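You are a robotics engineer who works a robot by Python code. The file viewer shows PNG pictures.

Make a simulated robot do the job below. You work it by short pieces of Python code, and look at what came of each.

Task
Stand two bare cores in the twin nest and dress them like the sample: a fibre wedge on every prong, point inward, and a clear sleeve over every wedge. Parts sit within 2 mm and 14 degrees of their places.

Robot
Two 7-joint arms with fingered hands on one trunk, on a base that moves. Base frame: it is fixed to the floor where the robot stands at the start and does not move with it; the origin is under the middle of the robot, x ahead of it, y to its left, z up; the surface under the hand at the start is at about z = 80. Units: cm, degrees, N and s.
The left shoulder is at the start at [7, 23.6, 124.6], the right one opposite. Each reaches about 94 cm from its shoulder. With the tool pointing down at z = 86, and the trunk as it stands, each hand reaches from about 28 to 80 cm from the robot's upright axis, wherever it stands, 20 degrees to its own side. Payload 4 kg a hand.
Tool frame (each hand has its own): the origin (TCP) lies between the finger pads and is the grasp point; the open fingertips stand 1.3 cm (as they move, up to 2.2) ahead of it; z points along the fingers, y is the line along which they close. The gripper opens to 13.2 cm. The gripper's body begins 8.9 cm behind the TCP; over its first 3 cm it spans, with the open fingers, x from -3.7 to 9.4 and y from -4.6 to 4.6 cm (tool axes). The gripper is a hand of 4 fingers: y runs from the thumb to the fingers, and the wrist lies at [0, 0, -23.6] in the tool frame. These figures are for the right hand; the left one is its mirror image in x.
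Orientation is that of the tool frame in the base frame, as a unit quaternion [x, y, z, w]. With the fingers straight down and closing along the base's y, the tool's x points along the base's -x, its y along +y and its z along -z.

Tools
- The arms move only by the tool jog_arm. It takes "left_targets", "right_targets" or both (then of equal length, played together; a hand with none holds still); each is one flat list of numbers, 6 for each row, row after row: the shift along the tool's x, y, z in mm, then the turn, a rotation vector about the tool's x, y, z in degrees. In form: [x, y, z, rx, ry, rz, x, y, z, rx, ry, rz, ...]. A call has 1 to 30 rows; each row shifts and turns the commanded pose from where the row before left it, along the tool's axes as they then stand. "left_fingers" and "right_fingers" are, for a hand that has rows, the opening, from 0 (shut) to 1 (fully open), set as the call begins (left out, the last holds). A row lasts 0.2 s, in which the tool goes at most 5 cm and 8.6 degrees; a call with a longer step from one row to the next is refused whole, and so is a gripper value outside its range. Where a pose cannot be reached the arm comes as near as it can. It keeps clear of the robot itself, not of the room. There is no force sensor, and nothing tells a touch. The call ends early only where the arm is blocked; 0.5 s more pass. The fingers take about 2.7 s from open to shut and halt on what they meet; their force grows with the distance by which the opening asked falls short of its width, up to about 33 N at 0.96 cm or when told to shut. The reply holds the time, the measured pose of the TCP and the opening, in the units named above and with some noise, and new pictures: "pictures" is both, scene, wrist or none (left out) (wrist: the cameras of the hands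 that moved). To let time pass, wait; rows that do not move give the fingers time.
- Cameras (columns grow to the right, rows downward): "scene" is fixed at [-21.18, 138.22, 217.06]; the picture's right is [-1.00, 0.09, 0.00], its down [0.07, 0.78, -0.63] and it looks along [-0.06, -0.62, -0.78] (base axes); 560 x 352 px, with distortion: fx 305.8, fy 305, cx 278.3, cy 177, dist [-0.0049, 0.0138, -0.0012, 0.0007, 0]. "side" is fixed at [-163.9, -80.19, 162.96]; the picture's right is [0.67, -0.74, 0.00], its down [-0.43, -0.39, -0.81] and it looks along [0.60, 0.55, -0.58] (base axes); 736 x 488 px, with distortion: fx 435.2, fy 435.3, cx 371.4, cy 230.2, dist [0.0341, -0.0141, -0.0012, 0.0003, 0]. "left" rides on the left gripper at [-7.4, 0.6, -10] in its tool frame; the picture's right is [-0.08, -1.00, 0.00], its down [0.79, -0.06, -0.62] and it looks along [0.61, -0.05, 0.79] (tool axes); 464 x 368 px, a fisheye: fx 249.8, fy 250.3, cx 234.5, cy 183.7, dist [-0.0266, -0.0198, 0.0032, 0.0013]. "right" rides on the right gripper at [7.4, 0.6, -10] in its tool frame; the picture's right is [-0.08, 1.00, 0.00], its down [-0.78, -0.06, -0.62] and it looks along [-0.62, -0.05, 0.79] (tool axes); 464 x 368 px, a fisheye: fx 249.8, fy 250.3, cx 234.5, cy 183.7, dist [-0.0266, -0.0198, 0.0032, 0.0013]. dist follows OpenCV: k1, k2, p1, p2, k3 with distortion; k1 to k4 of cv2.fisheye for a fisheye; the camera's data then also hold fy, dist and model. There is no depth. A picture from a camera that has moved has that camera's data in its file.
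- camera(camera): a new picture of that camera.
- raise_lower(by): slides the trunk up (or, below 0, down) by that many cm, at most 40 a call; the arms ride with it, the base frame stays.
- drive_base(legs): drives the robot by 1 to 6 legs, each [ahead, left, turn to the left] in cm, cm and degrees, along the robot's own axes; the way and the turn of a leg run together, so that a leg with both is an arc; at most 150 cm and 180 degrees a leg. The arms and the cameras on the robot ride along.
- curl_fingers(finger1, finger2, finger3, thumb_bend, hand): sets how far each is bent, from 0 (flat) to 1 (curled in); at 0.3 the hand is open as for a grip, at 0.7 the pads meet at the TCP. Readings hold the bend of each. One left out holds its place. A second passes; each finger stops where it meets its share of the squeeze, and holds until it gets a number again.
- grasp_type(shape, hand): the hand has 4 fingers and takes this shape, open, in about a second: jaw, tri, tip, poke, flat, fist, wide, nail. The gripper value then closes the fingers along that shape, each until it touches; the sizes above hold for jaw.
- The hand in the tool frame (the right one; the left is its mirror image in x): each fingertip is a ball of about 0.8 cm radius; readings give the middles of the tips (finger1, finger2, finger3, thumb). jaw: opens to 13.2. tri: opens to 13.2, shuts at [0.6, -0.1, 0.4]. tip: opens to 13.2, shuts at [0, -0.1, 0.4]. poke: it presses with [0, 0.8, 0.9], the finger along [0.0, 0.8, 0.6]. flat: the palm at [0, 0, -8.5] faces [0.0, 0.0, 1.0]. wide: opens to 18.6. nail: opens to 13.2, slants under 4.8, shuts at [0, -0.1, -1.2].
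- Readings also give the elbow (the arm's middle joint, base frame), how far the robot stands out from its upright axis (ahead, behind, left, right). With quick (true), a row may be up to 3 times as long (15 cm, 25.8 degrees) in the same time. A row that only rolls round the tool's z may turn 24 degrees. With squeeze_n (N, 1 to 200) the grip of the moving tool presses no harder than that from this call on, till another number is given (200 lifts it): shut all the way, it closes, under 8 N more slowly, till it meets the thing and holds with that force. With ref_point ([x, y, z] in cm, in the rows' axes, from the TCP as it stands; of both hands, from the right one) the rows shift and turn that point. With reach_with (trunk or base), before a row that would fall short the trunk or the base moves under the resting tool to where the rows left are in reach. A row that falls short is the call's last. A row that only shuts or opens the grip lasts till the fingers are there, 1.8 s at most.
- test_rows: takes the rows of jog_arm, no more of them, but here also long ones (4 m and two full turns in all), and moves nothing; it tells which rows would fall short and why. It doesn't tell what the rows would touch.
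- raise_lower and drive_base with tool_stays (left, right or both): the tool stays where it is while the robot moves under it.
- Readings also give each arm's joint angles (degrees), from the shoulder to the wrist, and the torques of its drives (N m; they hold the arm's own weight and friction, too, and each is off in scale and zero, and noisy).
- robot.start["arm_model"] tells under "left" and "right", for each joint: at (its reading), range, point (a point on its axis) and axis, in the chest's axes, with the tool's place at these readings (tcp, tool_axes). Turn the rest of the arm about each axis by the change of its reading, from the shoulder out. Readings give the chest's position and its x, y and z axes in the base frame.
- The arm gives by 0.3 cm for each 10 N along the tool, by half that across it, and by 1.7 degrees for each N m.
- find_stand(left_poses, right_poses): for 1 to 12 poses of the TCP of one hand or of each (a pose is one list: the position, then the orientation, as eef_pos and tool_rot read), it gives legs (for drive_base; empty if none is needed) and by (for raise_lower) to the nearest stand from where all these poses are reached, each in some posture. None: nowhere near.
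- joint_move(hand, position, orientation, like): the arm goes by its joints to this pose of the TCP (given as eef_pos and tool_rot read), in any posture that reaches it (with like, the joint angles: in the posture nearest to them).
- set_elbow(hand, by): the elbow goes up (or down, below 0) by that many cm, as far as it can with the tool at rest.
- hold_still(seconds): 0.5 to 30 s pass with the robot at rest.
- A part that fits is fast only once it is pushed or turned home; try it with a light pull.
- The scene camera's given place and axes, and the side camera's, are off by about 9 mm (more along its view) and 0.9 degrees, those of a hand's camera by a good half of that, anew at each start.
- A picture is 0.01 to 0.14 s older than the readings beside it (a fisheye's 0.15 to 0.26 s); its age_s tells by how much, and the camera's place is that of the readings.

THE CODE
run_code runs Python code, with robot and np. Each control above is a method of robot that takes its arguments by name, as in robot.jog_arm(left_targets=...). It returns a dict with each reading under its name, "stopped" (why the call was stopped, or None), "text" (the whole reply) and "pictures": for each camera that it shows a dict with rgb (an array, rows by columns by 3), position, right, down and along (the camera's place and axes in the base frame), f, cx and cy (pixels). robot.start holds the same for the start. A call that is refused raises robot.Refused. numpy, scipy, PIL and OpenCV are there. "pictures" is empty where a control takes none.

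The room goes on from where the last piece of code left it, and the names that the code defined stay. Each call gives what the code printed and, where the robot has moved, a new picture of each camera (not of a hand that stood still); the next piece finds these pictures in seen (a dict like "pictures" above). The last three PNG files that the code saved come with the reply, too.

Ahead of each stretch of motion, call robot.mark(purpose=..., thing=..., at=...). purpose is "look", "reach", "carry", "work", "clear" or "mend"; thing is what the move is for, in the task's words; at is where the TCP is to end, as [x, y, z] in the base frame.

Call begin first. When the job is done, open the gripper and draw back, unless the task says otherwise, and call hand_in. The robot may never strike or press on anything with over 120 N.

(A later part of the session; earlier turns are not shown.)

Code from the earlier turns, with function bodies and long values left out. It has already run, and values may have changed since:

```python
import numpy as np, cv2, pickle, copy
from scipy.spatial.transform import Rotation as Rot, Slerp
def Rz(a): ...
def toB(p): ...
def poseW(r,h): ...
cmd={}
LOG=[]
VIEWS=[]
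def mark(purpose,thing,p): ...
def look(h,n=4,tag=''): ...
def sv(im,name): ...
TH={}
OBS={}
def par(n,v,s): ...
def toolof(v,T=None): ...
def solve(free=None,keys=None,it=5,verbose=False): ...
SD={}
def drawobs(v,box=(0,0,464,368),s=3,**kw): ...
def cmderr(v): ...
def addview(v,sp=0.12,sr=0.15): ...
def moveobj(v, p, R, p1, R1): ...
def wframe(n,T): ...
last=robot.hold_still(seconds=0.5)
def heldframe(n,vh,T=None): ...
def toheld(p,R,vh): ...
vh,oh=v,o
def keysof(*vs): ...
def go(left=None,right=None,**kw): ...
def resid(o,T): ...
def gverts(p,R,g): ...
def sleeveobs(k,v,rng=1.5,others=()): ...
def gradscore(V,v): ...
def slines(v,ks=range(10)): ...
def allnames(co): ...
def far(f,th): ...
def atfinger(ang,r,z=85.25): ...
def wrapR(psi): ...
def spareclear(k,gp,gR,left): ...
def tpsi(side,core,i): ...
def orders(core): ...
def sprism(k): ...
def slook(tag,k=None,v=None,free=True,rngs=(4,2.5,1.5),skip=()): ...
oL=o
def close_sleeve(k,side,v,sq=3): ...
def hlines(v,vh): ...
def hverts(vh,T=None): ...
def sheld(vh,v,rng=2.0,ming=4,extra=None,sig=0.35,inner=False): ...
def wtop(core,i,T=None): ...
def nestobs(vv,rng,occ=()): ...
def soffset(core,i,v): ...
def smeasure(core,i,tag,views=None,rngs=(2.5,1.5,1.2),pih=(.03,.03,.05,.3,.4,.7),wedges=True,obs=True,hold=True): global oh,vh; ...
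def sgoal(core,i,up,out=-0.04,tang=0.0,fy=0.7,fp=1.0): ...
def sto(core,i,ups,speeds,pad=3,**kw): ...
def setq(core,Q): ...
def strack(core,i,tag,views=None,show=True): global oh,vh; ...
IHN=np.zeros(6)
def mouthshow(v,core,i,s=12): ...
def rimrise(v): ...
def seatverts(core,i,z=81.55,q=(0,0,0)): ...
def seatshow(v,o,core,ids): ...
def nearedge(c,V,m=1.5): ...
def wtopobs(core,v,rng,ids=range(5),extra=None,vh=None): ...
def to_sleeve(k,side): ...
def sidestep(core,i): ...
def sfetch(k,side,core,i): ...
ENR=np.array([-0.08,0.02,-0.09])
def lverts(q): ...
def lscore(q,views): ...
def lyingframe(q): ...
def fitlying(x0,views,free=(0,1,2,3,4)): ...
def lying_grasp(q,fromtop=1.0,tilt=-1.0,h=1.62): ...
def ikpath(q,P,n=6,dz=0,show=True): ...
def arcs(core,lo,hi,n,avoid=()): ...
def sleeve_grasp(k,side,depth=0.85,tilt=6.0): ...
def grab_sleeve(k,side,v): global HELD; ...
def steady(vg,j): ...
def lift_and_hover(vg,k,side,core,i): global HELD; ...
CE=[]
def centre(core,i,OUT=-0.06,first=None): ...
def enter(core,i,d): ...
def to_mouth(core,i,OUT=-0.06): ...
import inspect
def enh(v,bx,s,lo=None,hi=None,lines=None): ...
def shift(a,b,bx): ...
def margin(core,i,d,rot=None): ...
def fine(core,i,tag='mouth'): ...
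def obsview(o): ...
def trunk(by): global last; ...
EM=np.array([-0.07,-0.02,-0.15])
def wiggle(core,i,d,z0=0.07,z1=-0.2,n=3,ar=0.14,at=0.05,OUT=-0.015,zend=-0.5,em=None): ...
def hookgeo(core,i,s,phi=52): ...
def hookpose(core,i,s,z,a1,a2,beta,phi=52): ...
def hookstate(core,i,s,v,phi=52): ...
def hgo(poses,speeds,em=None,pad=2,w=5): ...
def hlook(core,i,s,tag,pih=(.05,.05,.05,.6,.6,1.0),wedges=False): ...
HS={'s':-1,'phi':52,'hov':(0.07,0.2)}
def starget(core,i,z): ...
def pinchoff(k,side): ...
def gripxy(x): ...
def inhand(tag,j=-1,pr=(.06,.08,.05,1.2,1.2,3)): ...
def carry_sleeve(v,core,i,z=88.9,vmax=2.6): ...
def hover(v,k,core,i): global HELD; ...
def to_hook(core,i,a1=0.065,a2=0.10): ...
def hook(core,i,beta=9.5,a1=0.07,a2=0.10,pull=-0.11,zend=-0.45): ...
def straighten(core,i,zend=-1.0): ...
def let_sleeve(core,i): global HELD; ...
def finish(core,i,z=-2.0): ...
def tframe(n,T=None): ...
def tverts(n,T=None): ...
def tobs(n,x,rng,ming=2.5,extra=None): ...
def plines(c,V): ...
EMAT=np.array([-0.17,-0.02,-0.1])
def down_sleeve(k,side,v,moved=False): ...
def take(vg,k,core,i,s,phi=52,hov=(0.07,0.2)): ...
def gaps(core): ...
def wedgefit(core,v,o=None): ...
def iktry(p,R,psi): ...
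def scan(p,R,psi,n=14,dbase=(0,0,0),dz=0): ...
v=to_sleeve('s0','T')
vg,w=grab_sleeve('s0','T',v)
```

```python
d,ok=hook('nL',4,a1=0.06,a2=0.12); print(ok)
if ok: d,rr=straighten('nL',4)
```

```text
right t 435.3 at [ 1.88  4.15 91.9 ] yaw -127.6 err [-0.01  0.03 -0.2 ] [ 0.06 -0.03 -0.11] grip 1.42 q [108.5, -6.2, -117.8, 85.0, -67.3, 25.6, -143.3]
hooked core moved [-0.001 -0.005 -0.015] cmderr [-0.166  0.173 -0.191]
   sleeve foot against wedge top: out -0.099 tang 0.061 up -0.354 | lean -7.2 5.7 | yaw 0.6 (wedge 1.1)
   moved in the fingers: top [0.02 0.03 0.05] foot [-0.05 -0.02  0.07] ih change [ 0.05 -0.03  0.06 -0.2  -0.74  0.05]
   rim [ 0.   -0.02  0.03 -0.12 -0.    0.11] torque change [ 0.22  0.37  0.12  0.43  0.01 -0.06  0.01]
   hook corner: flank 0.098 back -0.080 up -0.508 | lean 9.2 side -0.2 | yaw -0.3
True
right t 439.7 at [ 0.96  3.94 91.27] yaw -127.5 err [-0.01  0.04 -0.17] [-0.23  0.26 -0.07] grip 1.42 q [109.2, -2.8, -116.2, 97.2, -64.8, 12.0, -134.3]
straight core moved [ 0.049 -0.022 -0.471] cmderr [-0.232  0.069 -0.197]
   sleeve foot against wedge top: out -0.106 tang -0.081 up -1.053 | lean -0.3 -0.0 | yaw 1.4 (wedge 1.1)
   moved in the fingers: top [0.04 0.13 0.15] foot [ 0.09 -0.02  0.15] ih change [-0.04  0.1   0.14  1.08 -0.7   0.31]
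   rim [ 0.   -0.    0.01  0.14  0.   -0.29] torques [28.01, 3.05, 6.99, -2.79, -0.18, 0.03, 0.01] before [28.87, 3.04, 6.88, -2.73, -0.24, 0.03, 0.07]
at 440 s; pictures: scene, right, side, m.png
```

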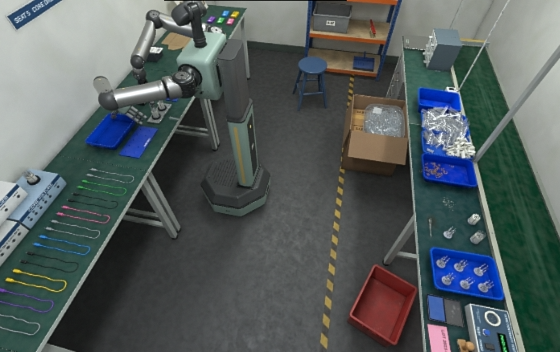

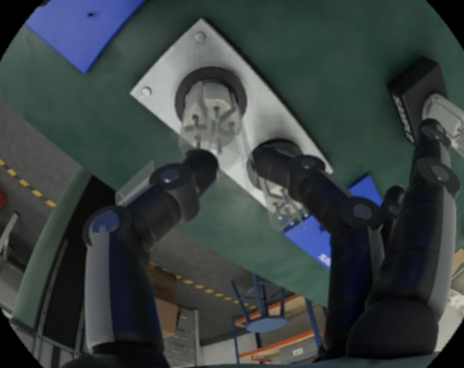

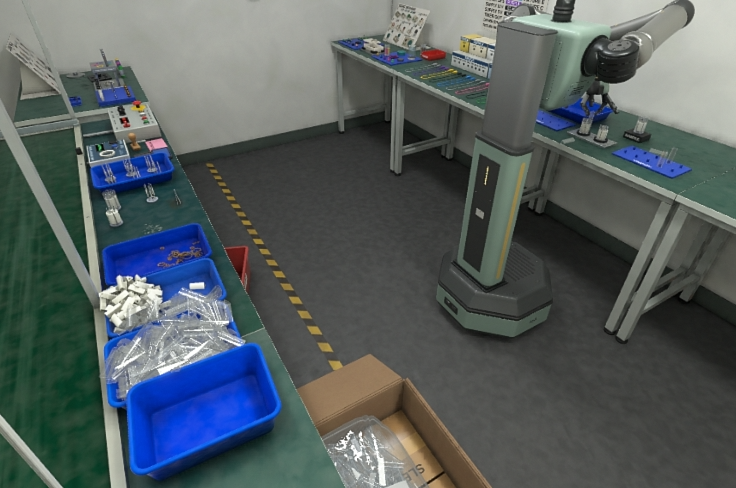

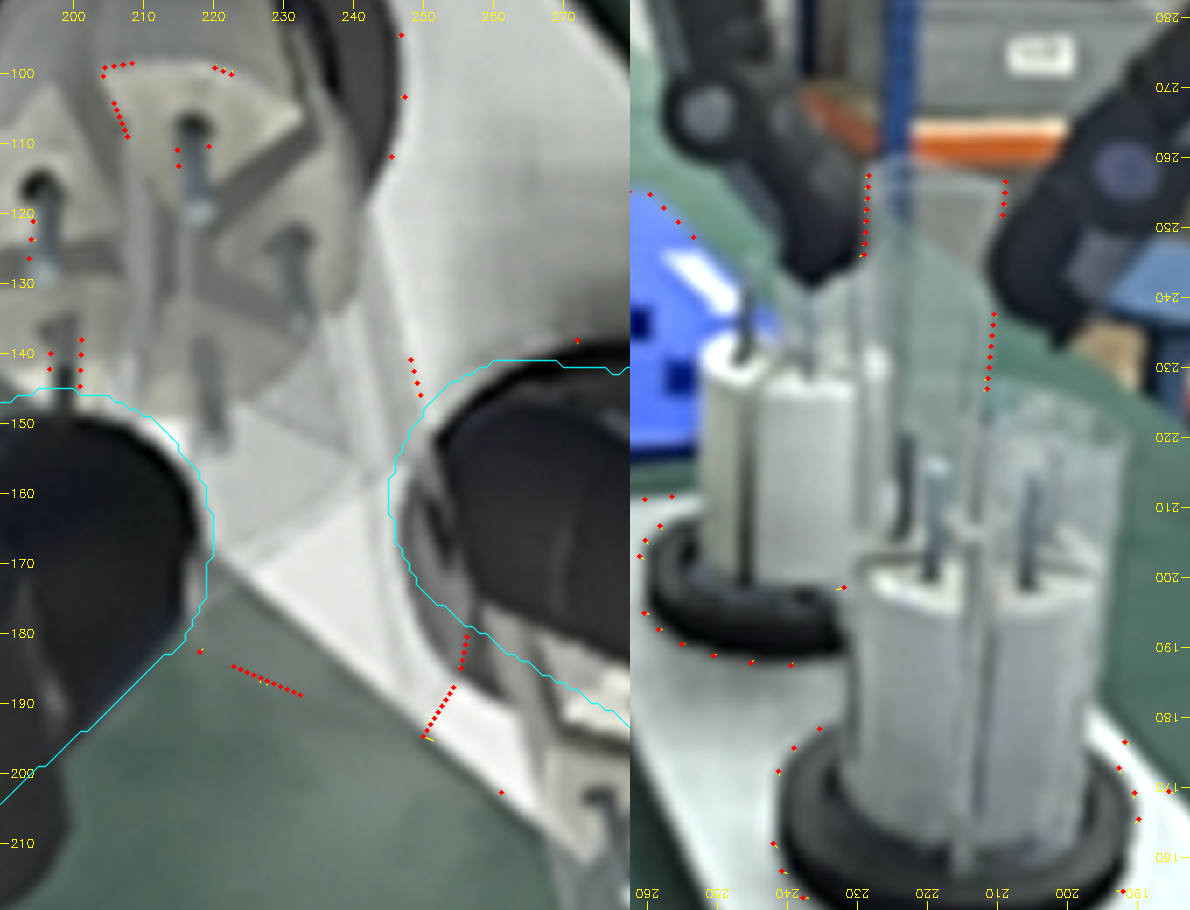

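```python
v,o=finish('nL',4,z=-1.85); g=wedgefit('nL',v)
```

```text
right t 442.5 at [ 1.02  4.1  90.63] yaw -127.5 err [0.02 0.22 0.03] [ 0.   -0.04  0.3 ] grip 1.42 q [108.5, -2.6, -116.6, 97.3, -64.0, 10.7, -134.2]
deep core moved [0.042 0.001 0.038] cmderr [-0.177  0.118 -0.026]
   sleeve foot against wedge top: out -0.075 tang 0.050 up -1.723 | lean 0.4 0.0 | yaw 1.1 (wedge 1.1)
   moved in the fingers: top [-0.06 -0.1  -0.17] foot [ 0.08 -0.04 -0.16] ih change [-0.01  0.07 -0.17  0.66  1.06  0.03]
[ 0.   -0.01 -0.06 -0.04  0.    0.2 ] [27.04, 2.14, 7.36, -2.38, -0.3, -0.01, 0.08]
right t 444.1 at [ 1.    4.09 90.63] yaw -127.5 err [0.01 0.2  0.03] [ 0.   -0.04  0.3 ] grip 2.27 q [108.5, -2.6, -116.6, 97.3, -64.0, 10.8, -134.2]
right t 445.3 at [ 0.8   3.94 92.77] yaw -127.5 err [-0.2   0.06 -0.03] [ 0.   -0.04  0.3 ] grip 2.27 q [110.7, -1.7, -114.9, 98.5, -65.3, 12.6, -133.9]
nL [ 0.121  4.611 32.2  ] [[-0.0, 0.04, -1.24], [0.03, -0.01, 0.3], [-0.02, 0.02, -1.39], [-0.09, -0.07, 1.1], [-0.06, -0.03, 1.11]]
   gaps i|i+1 (inner, outer) [(0.25, 0.31), (0.34, 0.32), (0.33, 0.41), (0.35, 0.37), (0.4, 0.36)]
at 445 s; pictures: scene, right, side, c.png, d.png, a.png
```

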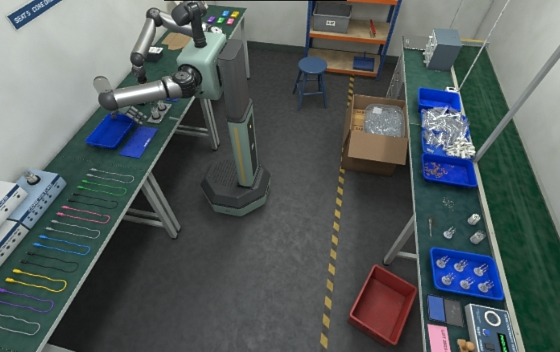

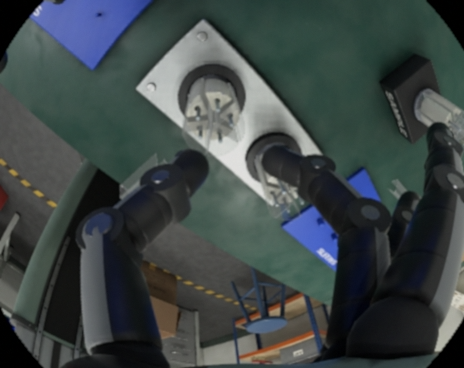

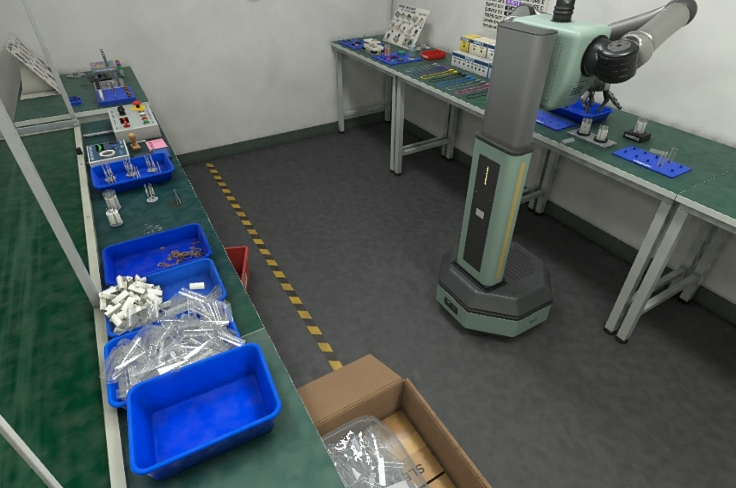

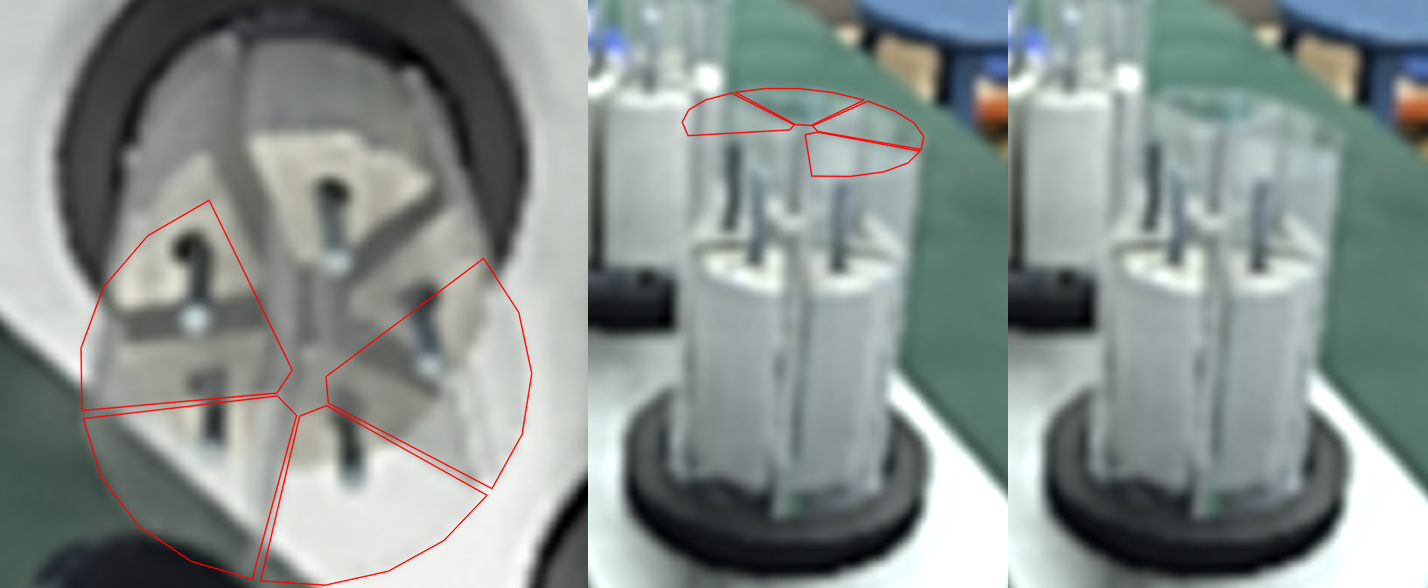

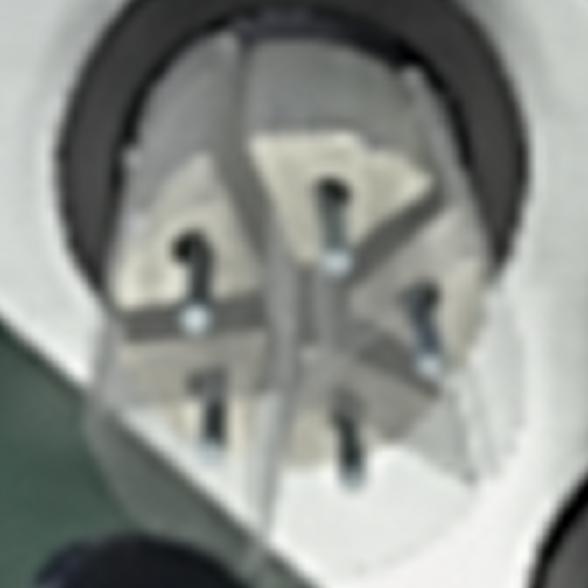

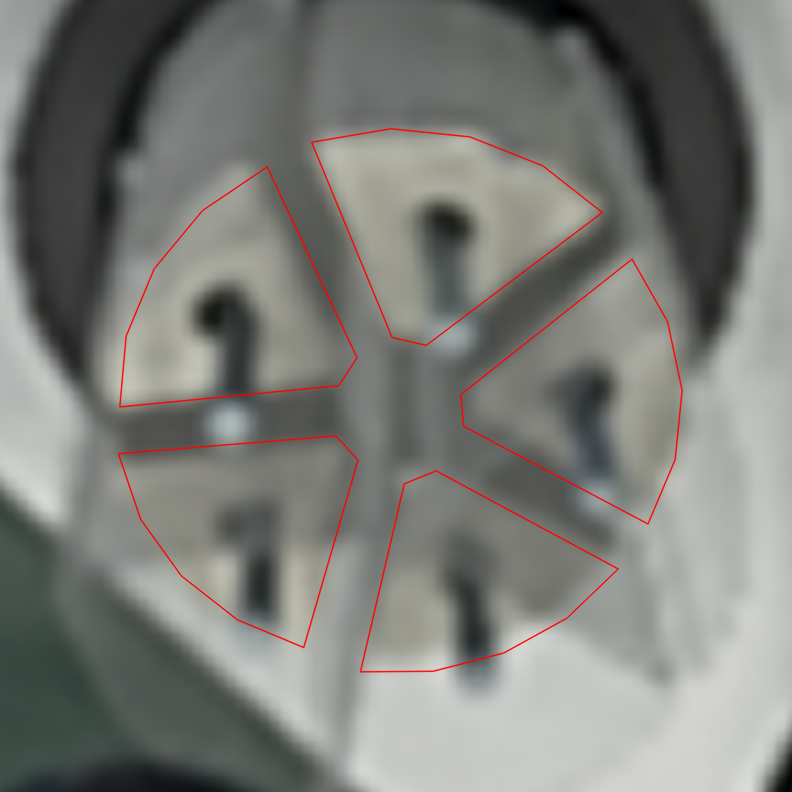

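```python
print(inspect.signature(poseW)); print(poseW(last,'right')[0],cmd['right'][0],poseW(last,'left')[0],cmd['left'][0])
def drive(leg,stays):
    global last
    b0=np.array(last['robot x, y, heading']); e0={h:(poseW(last,h)[0]-cmd[h][0]) for h in('left','right')}
    r=robot.drive_base(legs=[list(map(float,leg))],tool_stays=stays); last=r; LOG.append(r); b1=np.array(r['robot x, y, heading'])
    print('base',b0,'->',b1,'t',r['clock'],r['stopped'])
    o_=toB(np.zeros(3)); A=np.c_[toB(np.array([1.,0,0]))-o_,toB(np.array([0,1.,0]))-o_,[0,0,1]]; D=Rz(b1[2]-b0[2])
    for h in('left','right'):
        if stays not in(h,'both'):
            pb=np.r_[b1[:2],0]+D@(toB(cmd[h][0])-np.r_[b0[:2],0]); cmd[h]=(np.linalg.solve(A,pb-o_),D@cmd[h][1])
        p_,R_=poseW(r,h); print(h,'cmd',cmd[h][0].round(2),'reading-cmd',(p_-cmd[h][0]).round(2),'was',e0[h].round(2),Rot.from_matrix(R_@cmd[h][1].T).as_rotvec(degrees=True).round(2),r[h+'_joint angles'])
    return r
gp,gR,psi=sleeve_grasp('s8','T'); mark('reach','clear sleeve',gp)
r=drive([0,-18,0],'left'); robot.hold_still(seconds=0.5)
o=look('left',10,tag='obs after drive'); addview(o,0.3,0.3)
for rng in(6,3,1.5): nestobs(o,rng); solve(['v%d'%o['id']],keysof(o))
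print(TH['v%d'%o['id']],toolof(o)[0],toolof(oL)[0],TH['v%d'%oL['id']]); sv(drawobs(o,(140,110,320,260),6,sharp=1,gain=1.1)[::-1,::-1],'a.png')
for k in keysof(o): OBS.pop(k)
```

```text
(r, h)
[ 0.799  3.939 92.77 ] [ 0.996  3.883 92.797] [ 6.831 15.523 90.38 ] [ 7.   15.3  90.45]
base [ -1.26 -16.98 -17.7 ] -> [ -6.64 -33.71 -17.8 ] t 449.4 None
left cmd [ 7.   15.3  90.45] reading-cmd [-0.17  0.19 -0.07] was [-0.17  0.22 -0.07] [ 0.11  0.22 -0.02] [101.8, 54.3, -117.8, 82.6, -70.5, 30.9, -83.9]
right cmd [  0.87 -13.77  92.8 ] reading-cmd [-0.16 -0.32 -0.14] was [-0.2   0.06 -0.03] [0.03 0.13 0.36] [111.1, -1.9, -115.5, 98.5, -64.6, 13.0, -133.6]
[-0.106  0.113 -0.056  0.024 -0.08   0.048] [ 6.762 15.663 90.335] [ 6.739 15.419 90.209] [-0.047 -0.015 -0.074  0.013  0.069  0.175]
at 450 s; pictures: scene, right, side, a.png
```

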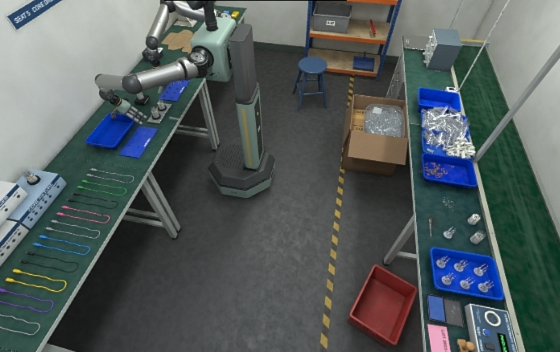

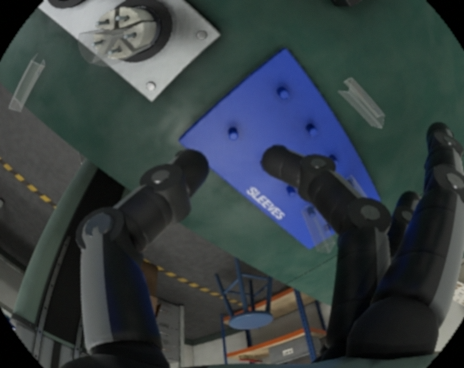

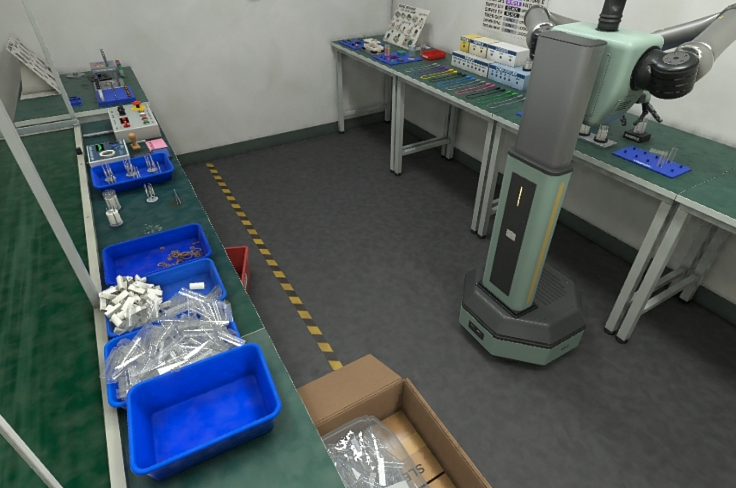

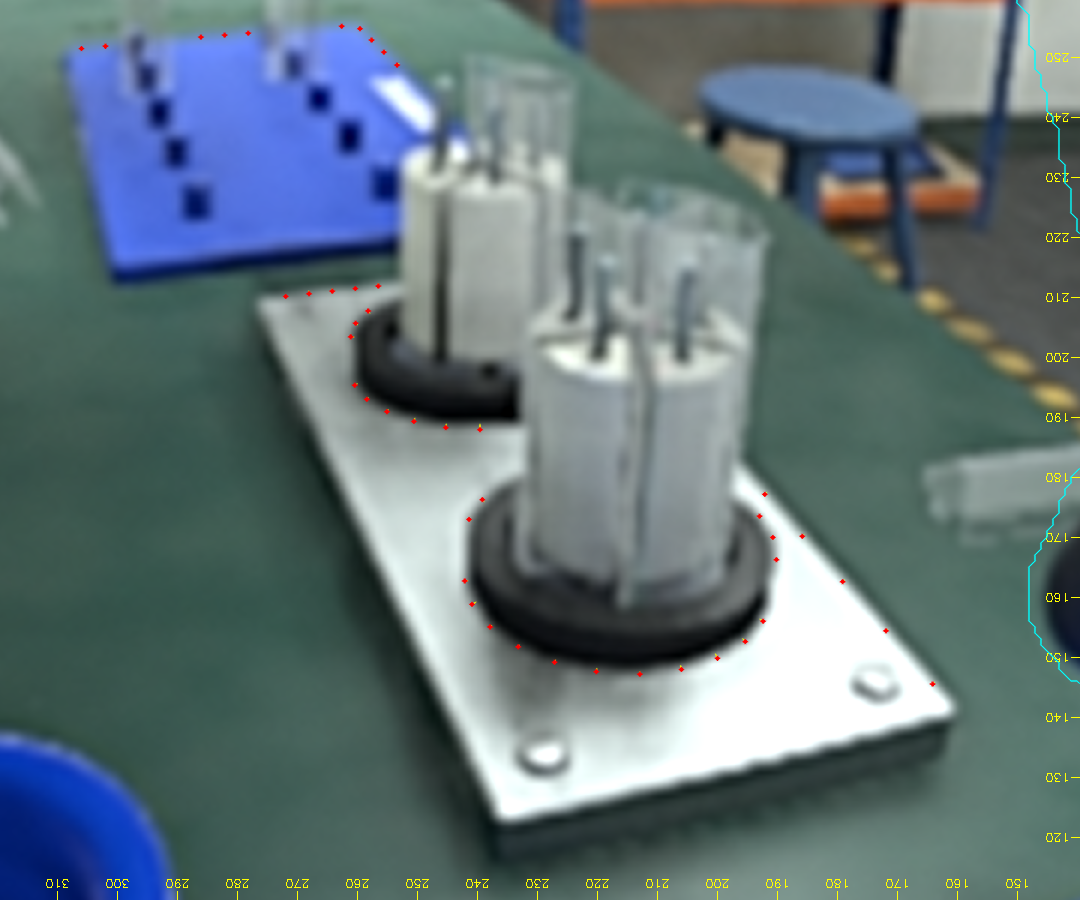

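```python
oL=o; cmd['right']=(cmd['right'][0]+[0,-0.33,-0.05],cmd['right'][1])
EMAT[:]=[-0.18,-0.03,-0.08]
v=to_sleeve('s8','T'); vg,w=grab_sleeve('s8','T',v); gripxy(vg)
```

```text
s8 psi 242 spare (np.float64(11.77), 's3')
right t 451.7 at [  4.76 -32.2   90.05] yaw -117.5 err [-0.07  0.12  0.19] [0.18 0.01 0.54] grip 2.74 q [113.0, 22.0, -127.6, 108.9, -58.5, 5.6, -159.9]
pre s8 n 112 rms 0.30 view [-0.085  0.077 -0.042 -0.083 -0.039  0.107] sd [0.02 0.03 0.03 0.08 0.08 0.09] cmderr [-0.197  0.223  0.148] [-0.07  -0.099  0.503] [  4.699 -32.324 153.173]
right t 453.6 at [  5.   -32.31  86.9 ] yaw -116.8 err [0.13 0.15 0.02] [0.04 0.06 0.37] grip 2.74 q [109.5, 21.3, -129.2, 107.1, -56.6, 2.7, -161.7]
at s8 n 139 rms 0.29 view [-0.13  -0.026 -0.073 -0.1   -0.04   0.075] sd [0.02 0.02 0.02 0.07 0.06 0.09] cmderr [-0.235  0.039 -0.083] [-0.295 -0.023  0.523] [  4.646 -32.35  154.002]
   pinch off by: across 0.048 along -0.025 up 0.155 yaw 0.6
right t 454.3 at [  5.03 -32.26  86.94] yaw -116.9 err [0.17 0.15 0.06] [0.04 0.06 0.26] grip 2.74 q [109.5, 21.3, -129.2, 107.1, -56.6, 2.8, -161.7]
at s8 n 139 rms 0.30 view [-0.148 -0.07  -0.028  0.105 -0.165 -0.075] sd [0.02 0.02 0.02 0.07 0.06 0.09] cmderr [-0.195 -0.     0.001] [-0.092 -0.175  0.356] [  4.644 -32.361 154.378]
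   pinch off by: across 0.017 along -0.044 up 0.071 yaw 1.2
right t 455.9 at [  5.03 -32.26  86.93] yaw -116.8 err [0.17 0.15 0.05] [0.04 0.06 0.37] grip 1.4 q [109.5, 21.3, -129.2, 107.1, -56.6, 2.8, -161.7]
tips [[2.28, 9.59, -0.66], [-0.05, 1.59, 0.52], [-2.31, 9.49, -0.63], [-0.02, -1.66, 0.4]]
grip s8 n 34 rms 0.50 view [0.208 0.14  0.213 0.175 0.12  0.117] sd [0.04 0.02 0.04 0.11 0.13 0.11] cmderr [0.151 0.207 0.232] [-0.018  0.123  0.557] 
expected in hand [  0.294  -0.906  -6.386  -5.826   0.062 -89.053]
ih [  0.207  -0.748  -6.392  -3.138  -1.262 -88.78 ] [0.02 0.01 0.04 0.16 1.07 0.66] (np.int64(10), np.int64(34), np.int64(2)) rms 0.46 width 1.4
   in the pinch: point [-0.096 -1.372] ridge [-0.056  0.45 ] rim z -0.29
at 456 s; pictures: scene, right, side, g.png
```

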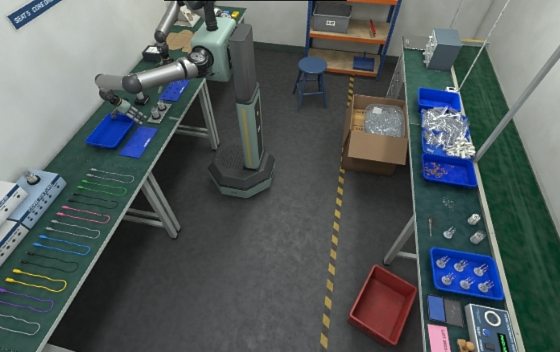

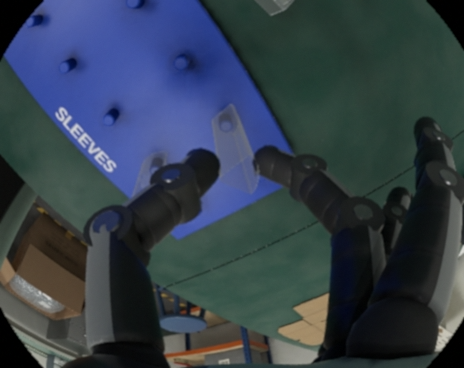

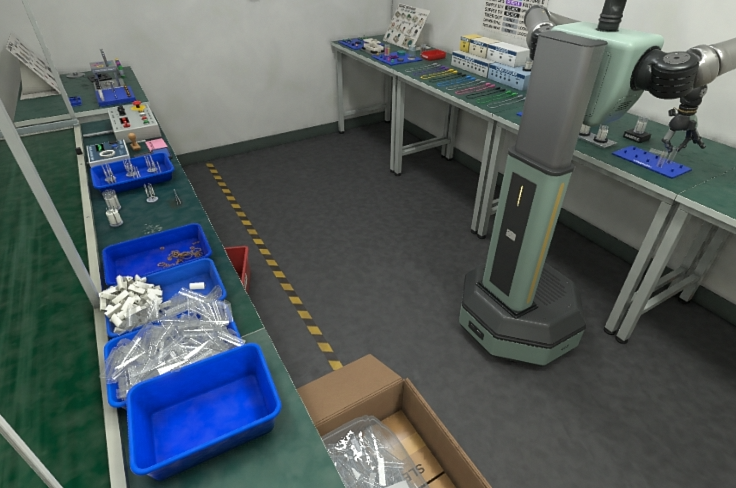

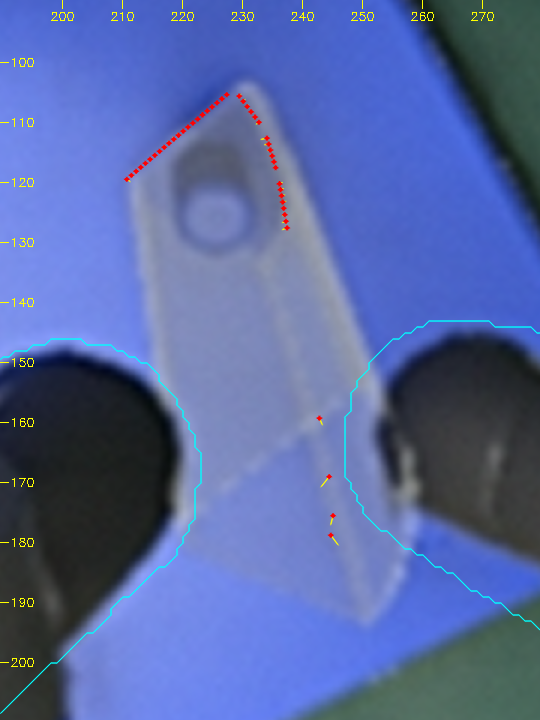

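```python
def refit(vg,q=(0.0,-0.55,-6.17,-6,0,-89.5),sz=0.05):
    par('ih',np.array(q,float),[.1,.15,sz,3,3,5]); par('sq',[1.0],0.001)
    for rng in(4.5,3,1.5,1.2): n=sheld(vg,vg,rng,2.5); solve(['ih'],[k for k in keysof(vg) if k[1].startswith('ih')],it=4)
    rr=np.concatenate([resid(OBS[kk],TH) for kk in keysof(vg)]); print('ih',TH['ih'],SD['ih'].round(2),n,'rms %.2f'%np.sqrt(np.minimum(rr**2,2).mean()))
    sv(drawobs(vg,(190,90,280,210),6,sharp=1,gain=1.4),'g.png')
    for kk in keysof(vg): OBS.pop(kk)
    return gripxy(vg)
VL=list(VIEWS.values()) if isinstance(VIEWS,dict) else VIEWS; vat=[x for x in VL if x.get('tag')=='at s8'][-1]
q0=toheld(*wframe('s8',TH),vat); print(q0); TH['v%d'%vg['id']][:]=TH['v%d'%vat['id']]
refit(vg,np.array(q0)+[0,0.12,0.04,0,0,0])
```

```text
[ -0.037  -0.699  -6.174  -6.125  -0.007 -88.849]
ih [ -0.016  -0.613  -6.095  -7.52   -0.316 -90.608] [0.01 0.01 0.03 0.1  0.19 0.35] (np.int64(52), np.int64(29), np.int64(43)) rms 0.20
   in the pinch: point [ 0.057 -0.822] ridge [0.038 1.014] rim z -0.53
at 456 s; pictures: g.png
```

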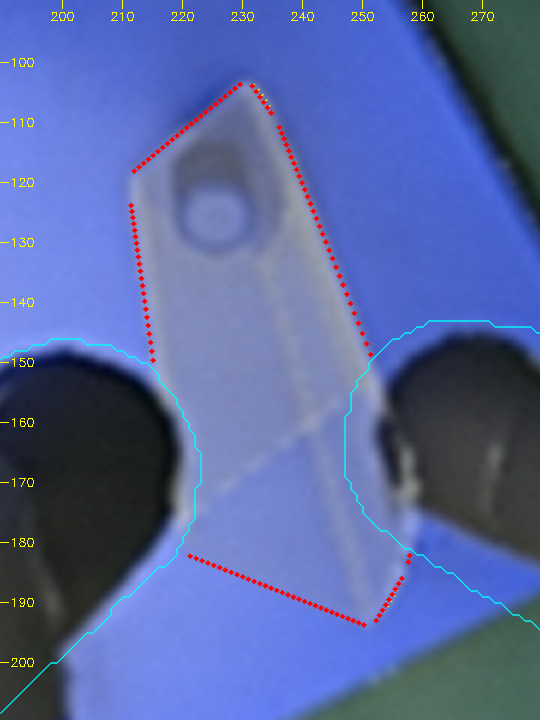

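```python
EM[:]=[-0.15,0.05,-0.08]; ENR[:]=EM
d,rot=take(vg,'s8','nR',4,1); gaps('nR')
EM[:]=0.6*EM+0.4*cmderr(vh)[0]
```

```text
steady? change [ 0.   -0.    0.   -0.02 -0.02  0.07] tips [[2.28, 9.59, -0.66], [-0.05, 1.59, 0.52], [-2.31, 9.49, -0.63], [-0.02, -1.66, 0.4]]
   in the pinch: point [ 0.057 -0.822] ridge [0.041 1.014] rim z -0.53
right t 461.6 at [ 1.84 -5.44 95.11] yaw -150.1 err [ 0.   -0.07  0.06] [ 0.07 -0.12  0.68] grip 1.41 q [108.3, -19.0, -114.5, 67.5, -73.4, 32.2, -124.9]
yaw -150.76660533207064
hover s nR4 ih [ -0.     -0.606  -6.138  -7.55   -0.08  -90.741] sd [0.02 0.01 0.02 0.14 0.25 0.41] core [ 0.008 -4.316 11.822] zw 86.176 rms 0.34 0.44 0.13 cmderr [-0.167  0.069  0.034]
   wedges [[-0.03, -0.01, -5.74], [0.01, 0.03, -3.89], [-0.01, 0.01, -2.19], [0.01, -0.01, -3.83], [-0.04, -0.0, -1.73]]
   sleeve foot against wedge top: out 0.108 tang 0.248 up 2.800 | lean -7.0 5.9 | yaw -1.2 (wedge -1.7)
   in the pinch: point [ 0.021 -0.806] ridge [-0.003  1.03 ] rim z -0.49
   hook corner: flank 0.145 back 0.165 up 2.646 | lean 9.1 side -0.2 | yaw 0.2
   gaps i|i+1 (inner, outer) [(0.3, 0.36), (0.32, 0.38), (0.35, 0.33), (0.25, 0.32), (0.34, 0.27)]
at 462 s; pictures: scene, right, side, m.png
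```

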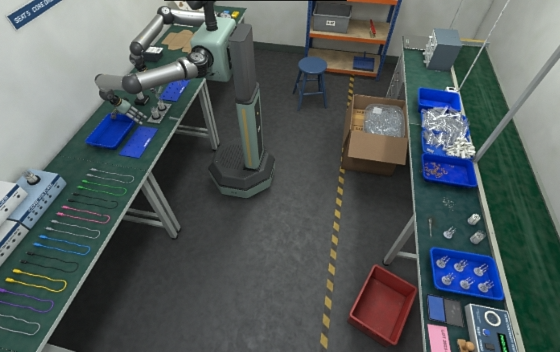

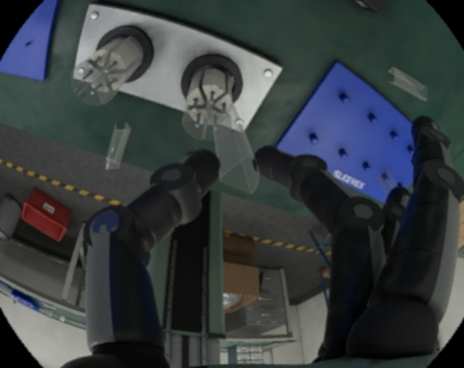

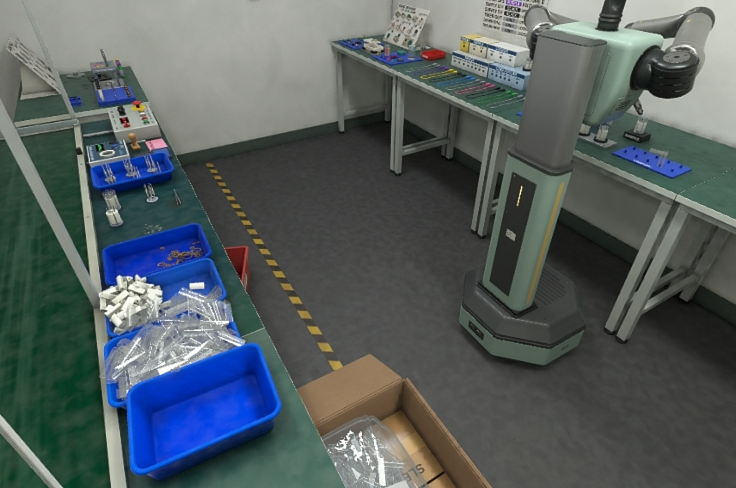

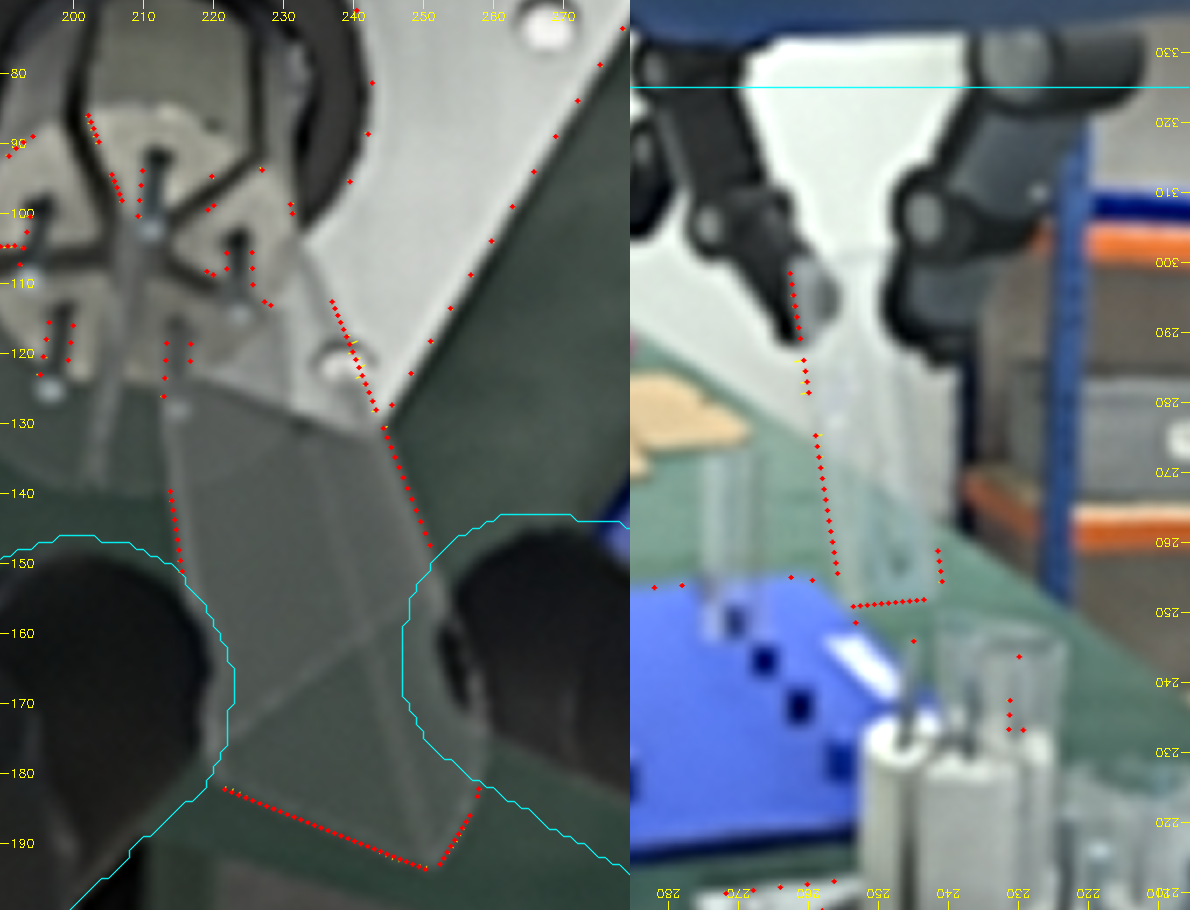

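```python
hs=to_hook('nR',4,a1=0.04); gaps('nR')
```

```text
right t 463.9 at [ 1.52 -5.3  92.76] yaw -150.5 err [-0.21  0.09 -0.02] [ 0.08 -0.07  0.39] grip 1.41 q [105.8, -19.5, -115.8, 66.9, -72.2, 31.0, -124.1]
lean nR4 ih [ -0.003  -0.595  -6.188  -7.484   0.351 -90.893] sd [0.03 0.02 0.03 0.16 0.25 0.4 ] core [ 0.015 -4.325 11.859] zw 86.172 rms 0.38 0.32 0.33 cmderr [-0.336  0.078 -0.026]
   wedges [[-0.04, -0.02, -5.26], [0.01, 0.03, -4.38], [-0.01, 0.01, -2.19], [0.01, -0.01, -3.83], [-0.04, -0.0, -2.04]]
   sleeve foot against wedge top: out -0.041 tang -0.063 up 0.437 | lean -7.2 6.0 | yaw -1.9 (wedge -2.0)
   j1 torque 28.46
   hook corner: flank -0.038 back -0.065 up 0.280 | lean 9.3 side -0.2 | yaw -0.3
   gaps i|i+1 (inner, outer) [(0.31, 0.35), (0.32, 0.39), (0.35, 0.33), (0.25, 0.31), (0.32, 0.26)]
at 464 s; pictures: scene, right, side, m.png
```

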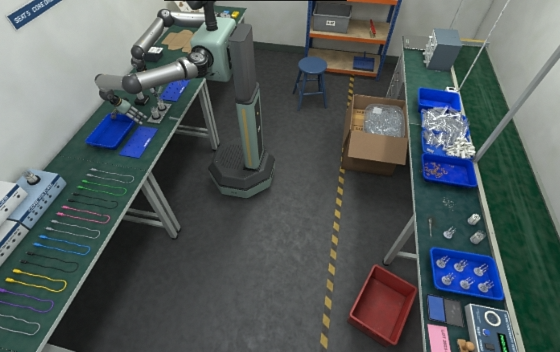

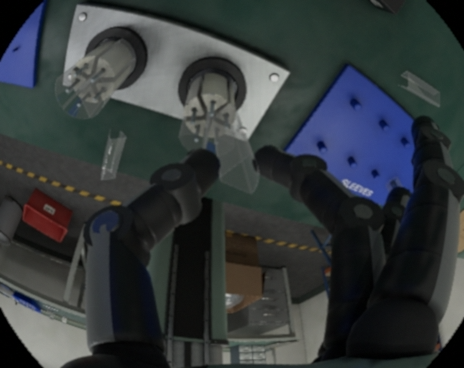

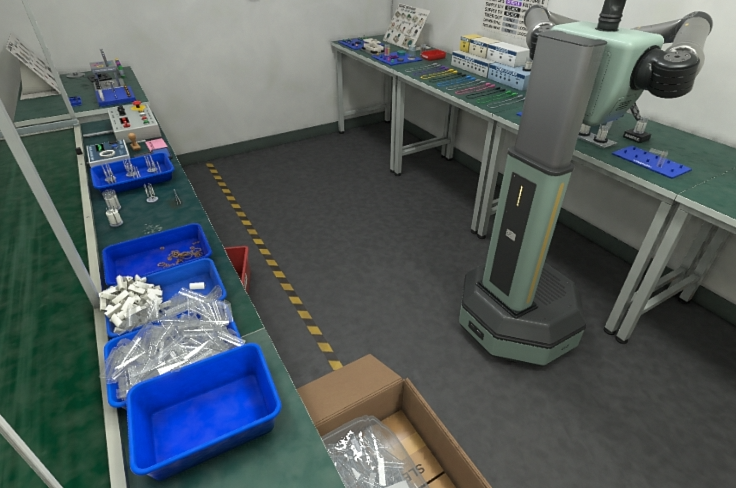

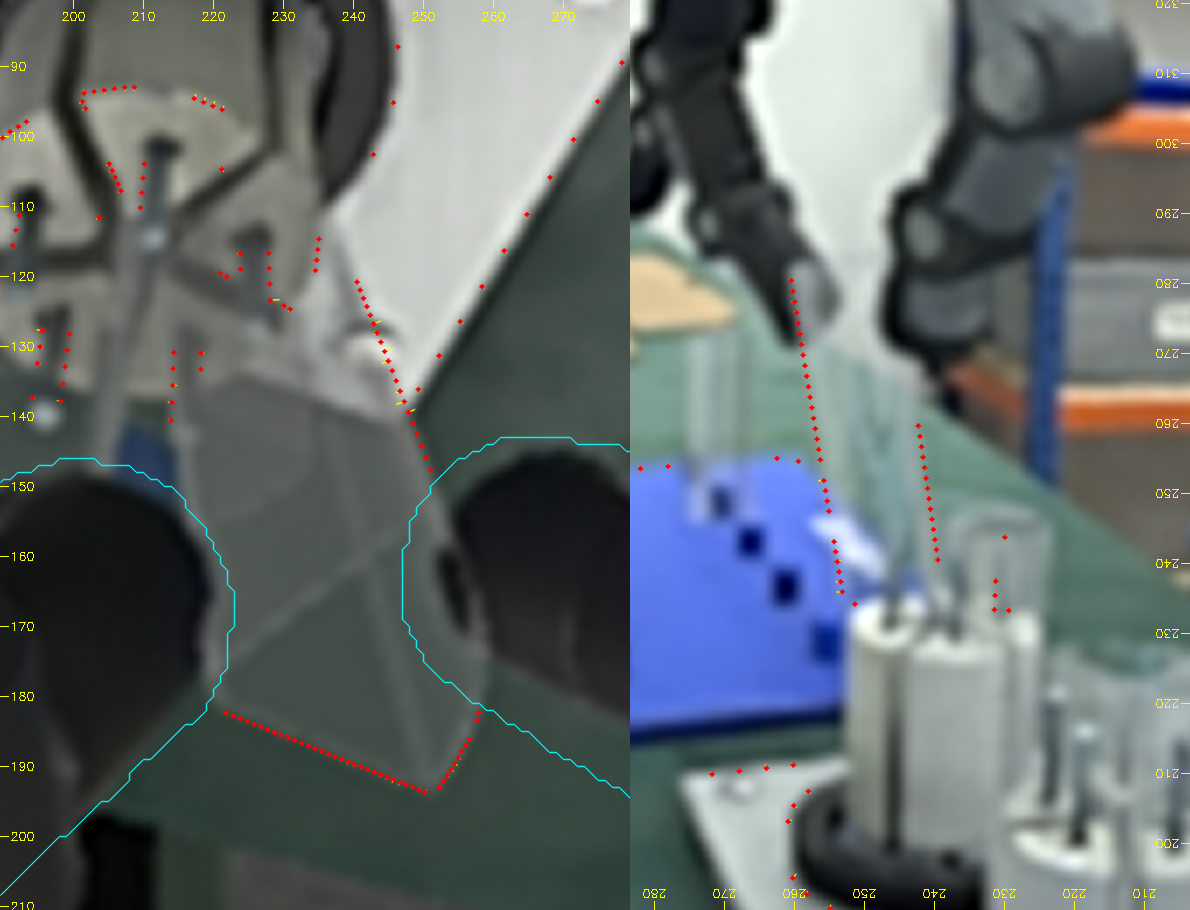

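```python
EM[:]=[-0.25,0.075,-0.02]
d,ok=hook('nR',4,a1=0.04,a2=0.13); print(ok)
if ok: d,rr=straighten('nR',4)
```

```text
right t 466.4 at [ 1.51 -5.2  91.98] yaw -150.2 err [-0.15  0.19 -0.05] [ 0.05 -0.03  0.43] grip 1.47 q [105.0, -20.1, -116.5, 66.3, -71.8, 30.8, -124.5]
hooked core moved [0.012 0.003 0.876] cmderr [-0.328  0.181 -0.011]
   sleeve foot against wedge top: out -0.158 tang -0.124 up -0.295 | lean -7.4 6.0 | yaw -2.4 (wedge -2.0)
   moved in the fingers: top [-0.13 -0.07  0.1 ] foot [ 0.21 -0.1   0.05] ih change [-0.13  0.19  0.05  1.67  2.42 -2.92]
   rim [-0.    0.14  0.19  1.21  0.   -2.67] torque change [-1.26 -0.54 -0.27 -0.05  0.02 -0.09  0.03]
   hook corner: flank -0.014 back -0.189 up -0.455 | lean 9.5 side -0.0 | yaw -0.3
False
at 467 s; pictures: scene, right, side, m.png
```

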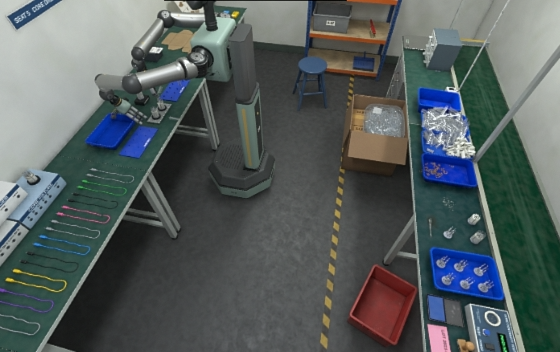

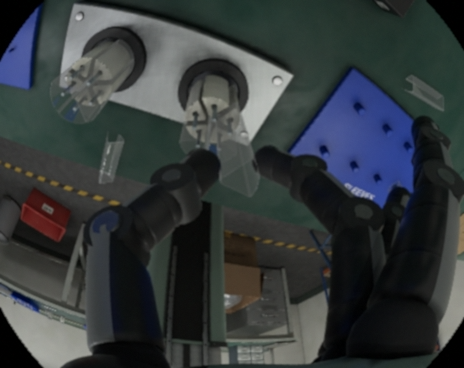

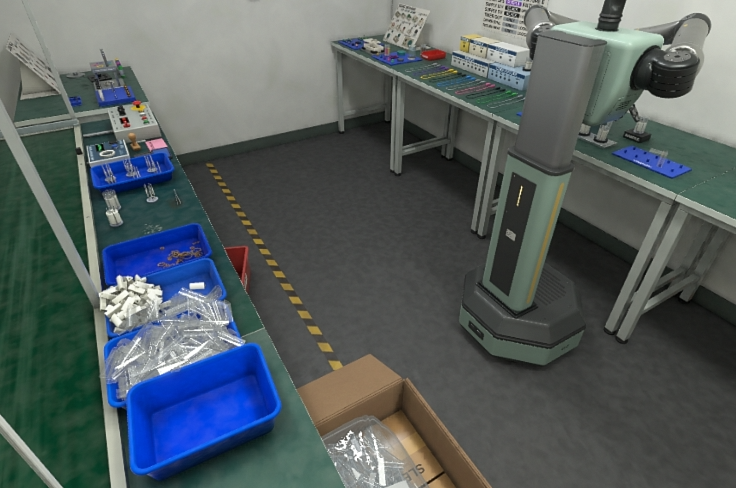

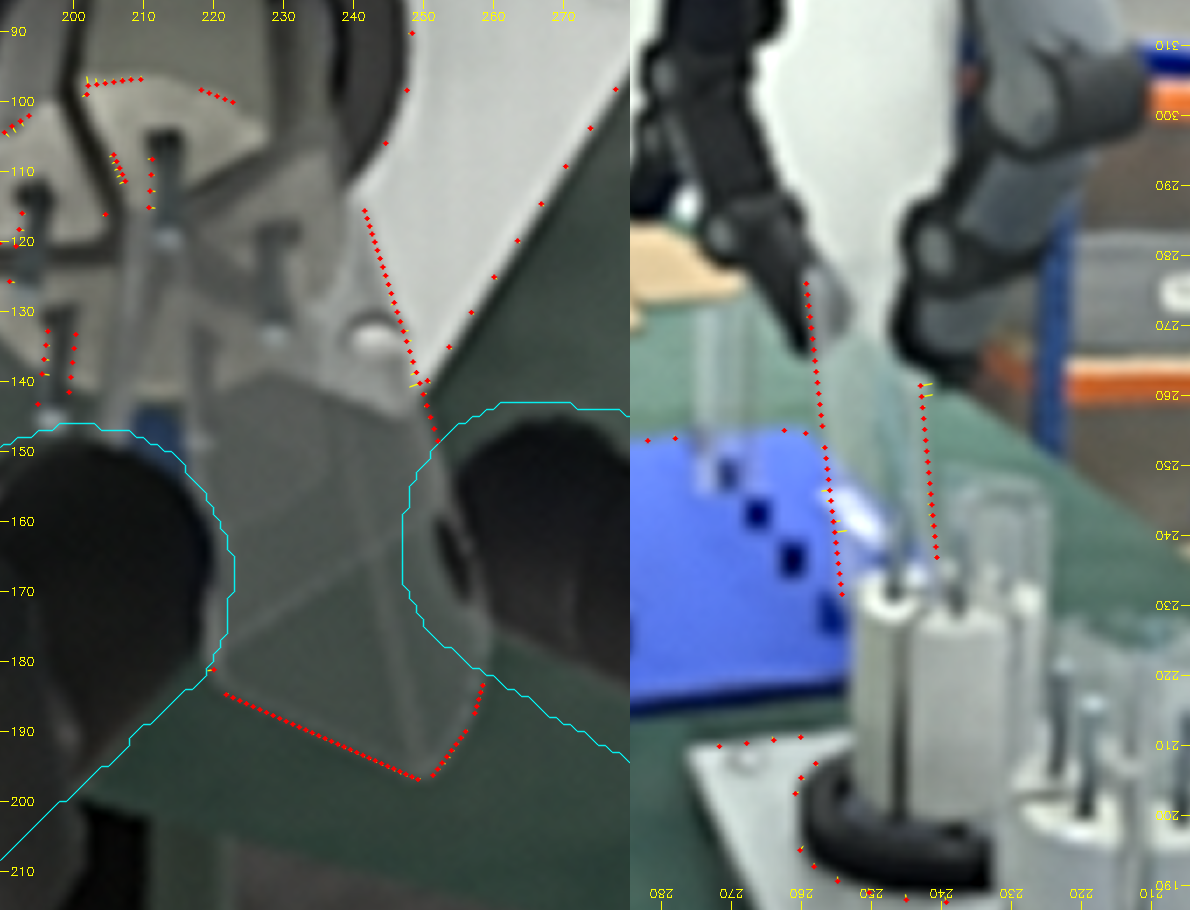

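```python
def relift(core,i,a1=0.04,a2=0.12):
    TH['ih'][:]=0.3*TH['ih']+0.7*IHN; mark('mend','clear sleeve',cmd['right'][0]+[0,0,0.7])
    p,R=heldframe('ih',vh); a,b=moveobj(vh,p,R,*hookpose(core,i,HS['s'],0.33,a1,a2,9.5,HS['phi'])); a=a+cmderr(vh)[0]-np.mean(CE[-3:],0); p0,R0=cmd['right']
    go(right=[(p0+[0,0,0.55],R0,0.3),(a,b,0.2)],ease=False,w=2,pad=2)
    r=hlook(core,i,HS['s'],'again',pih=(.1,.1,.08,1.2,1.2,1.5),wedges=True); gripxy(vh); gaps(core); mark('carry','clear sleeve',cmd['right'][0]-[0,0,2.4]); return r
hs=relift('nR',4)
```

```text
right t 469.1 at [ 1.74 -5.22 92.77] yaw -147.9 err [-0.25  0.15  0.02] [0.22 0.11 0.5 ] grip 1.47 q [105.7, -20.6, -117.4, 64.1, -72.0, 34.4, -128.7]
again ih [ -0.187  -0.32   -6.227  -5.028   3.947 -94.19 ] sd [0.03 0.01 0.03 0.14 0.34 0.46] core [ 0.062 -4.373 12.152] zw 86.165 rms 0.26 0.33 0.29 cmderr [-0.372  0.143  0.   ]
   wedges [[-0.03, 0.04, -5.81], [-0.0, 0.03, -8.3], [-0.01, 0.01, -2.19], [0.01, -0.01, -3.83], [-0.05, 0.04, -2.31]]
   sleeve foot against wedge top: out 0.125 tang 0.114 up 0.409 | lean -5.6 4.8 | yaw -2.6 (wedge -2.3)
   j1 torque 28.52
   hook corner: flank 0.013 back 0.156 up 0.287 | lean 7.3 side -0.3 | yaw -0.7
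   in the pinch: point [-0.142 -0.76 ] ridge [-0.281  1.063] rim z -0.42
   gaps i|i+1 (inner, outer) [(0.31, 0.27), (0.28, 0.44), (0.35, 0.33), (0.24, 0.3), (0.35, 0.29)]
at 469 s; pictures: scene, right, side, m.png
```

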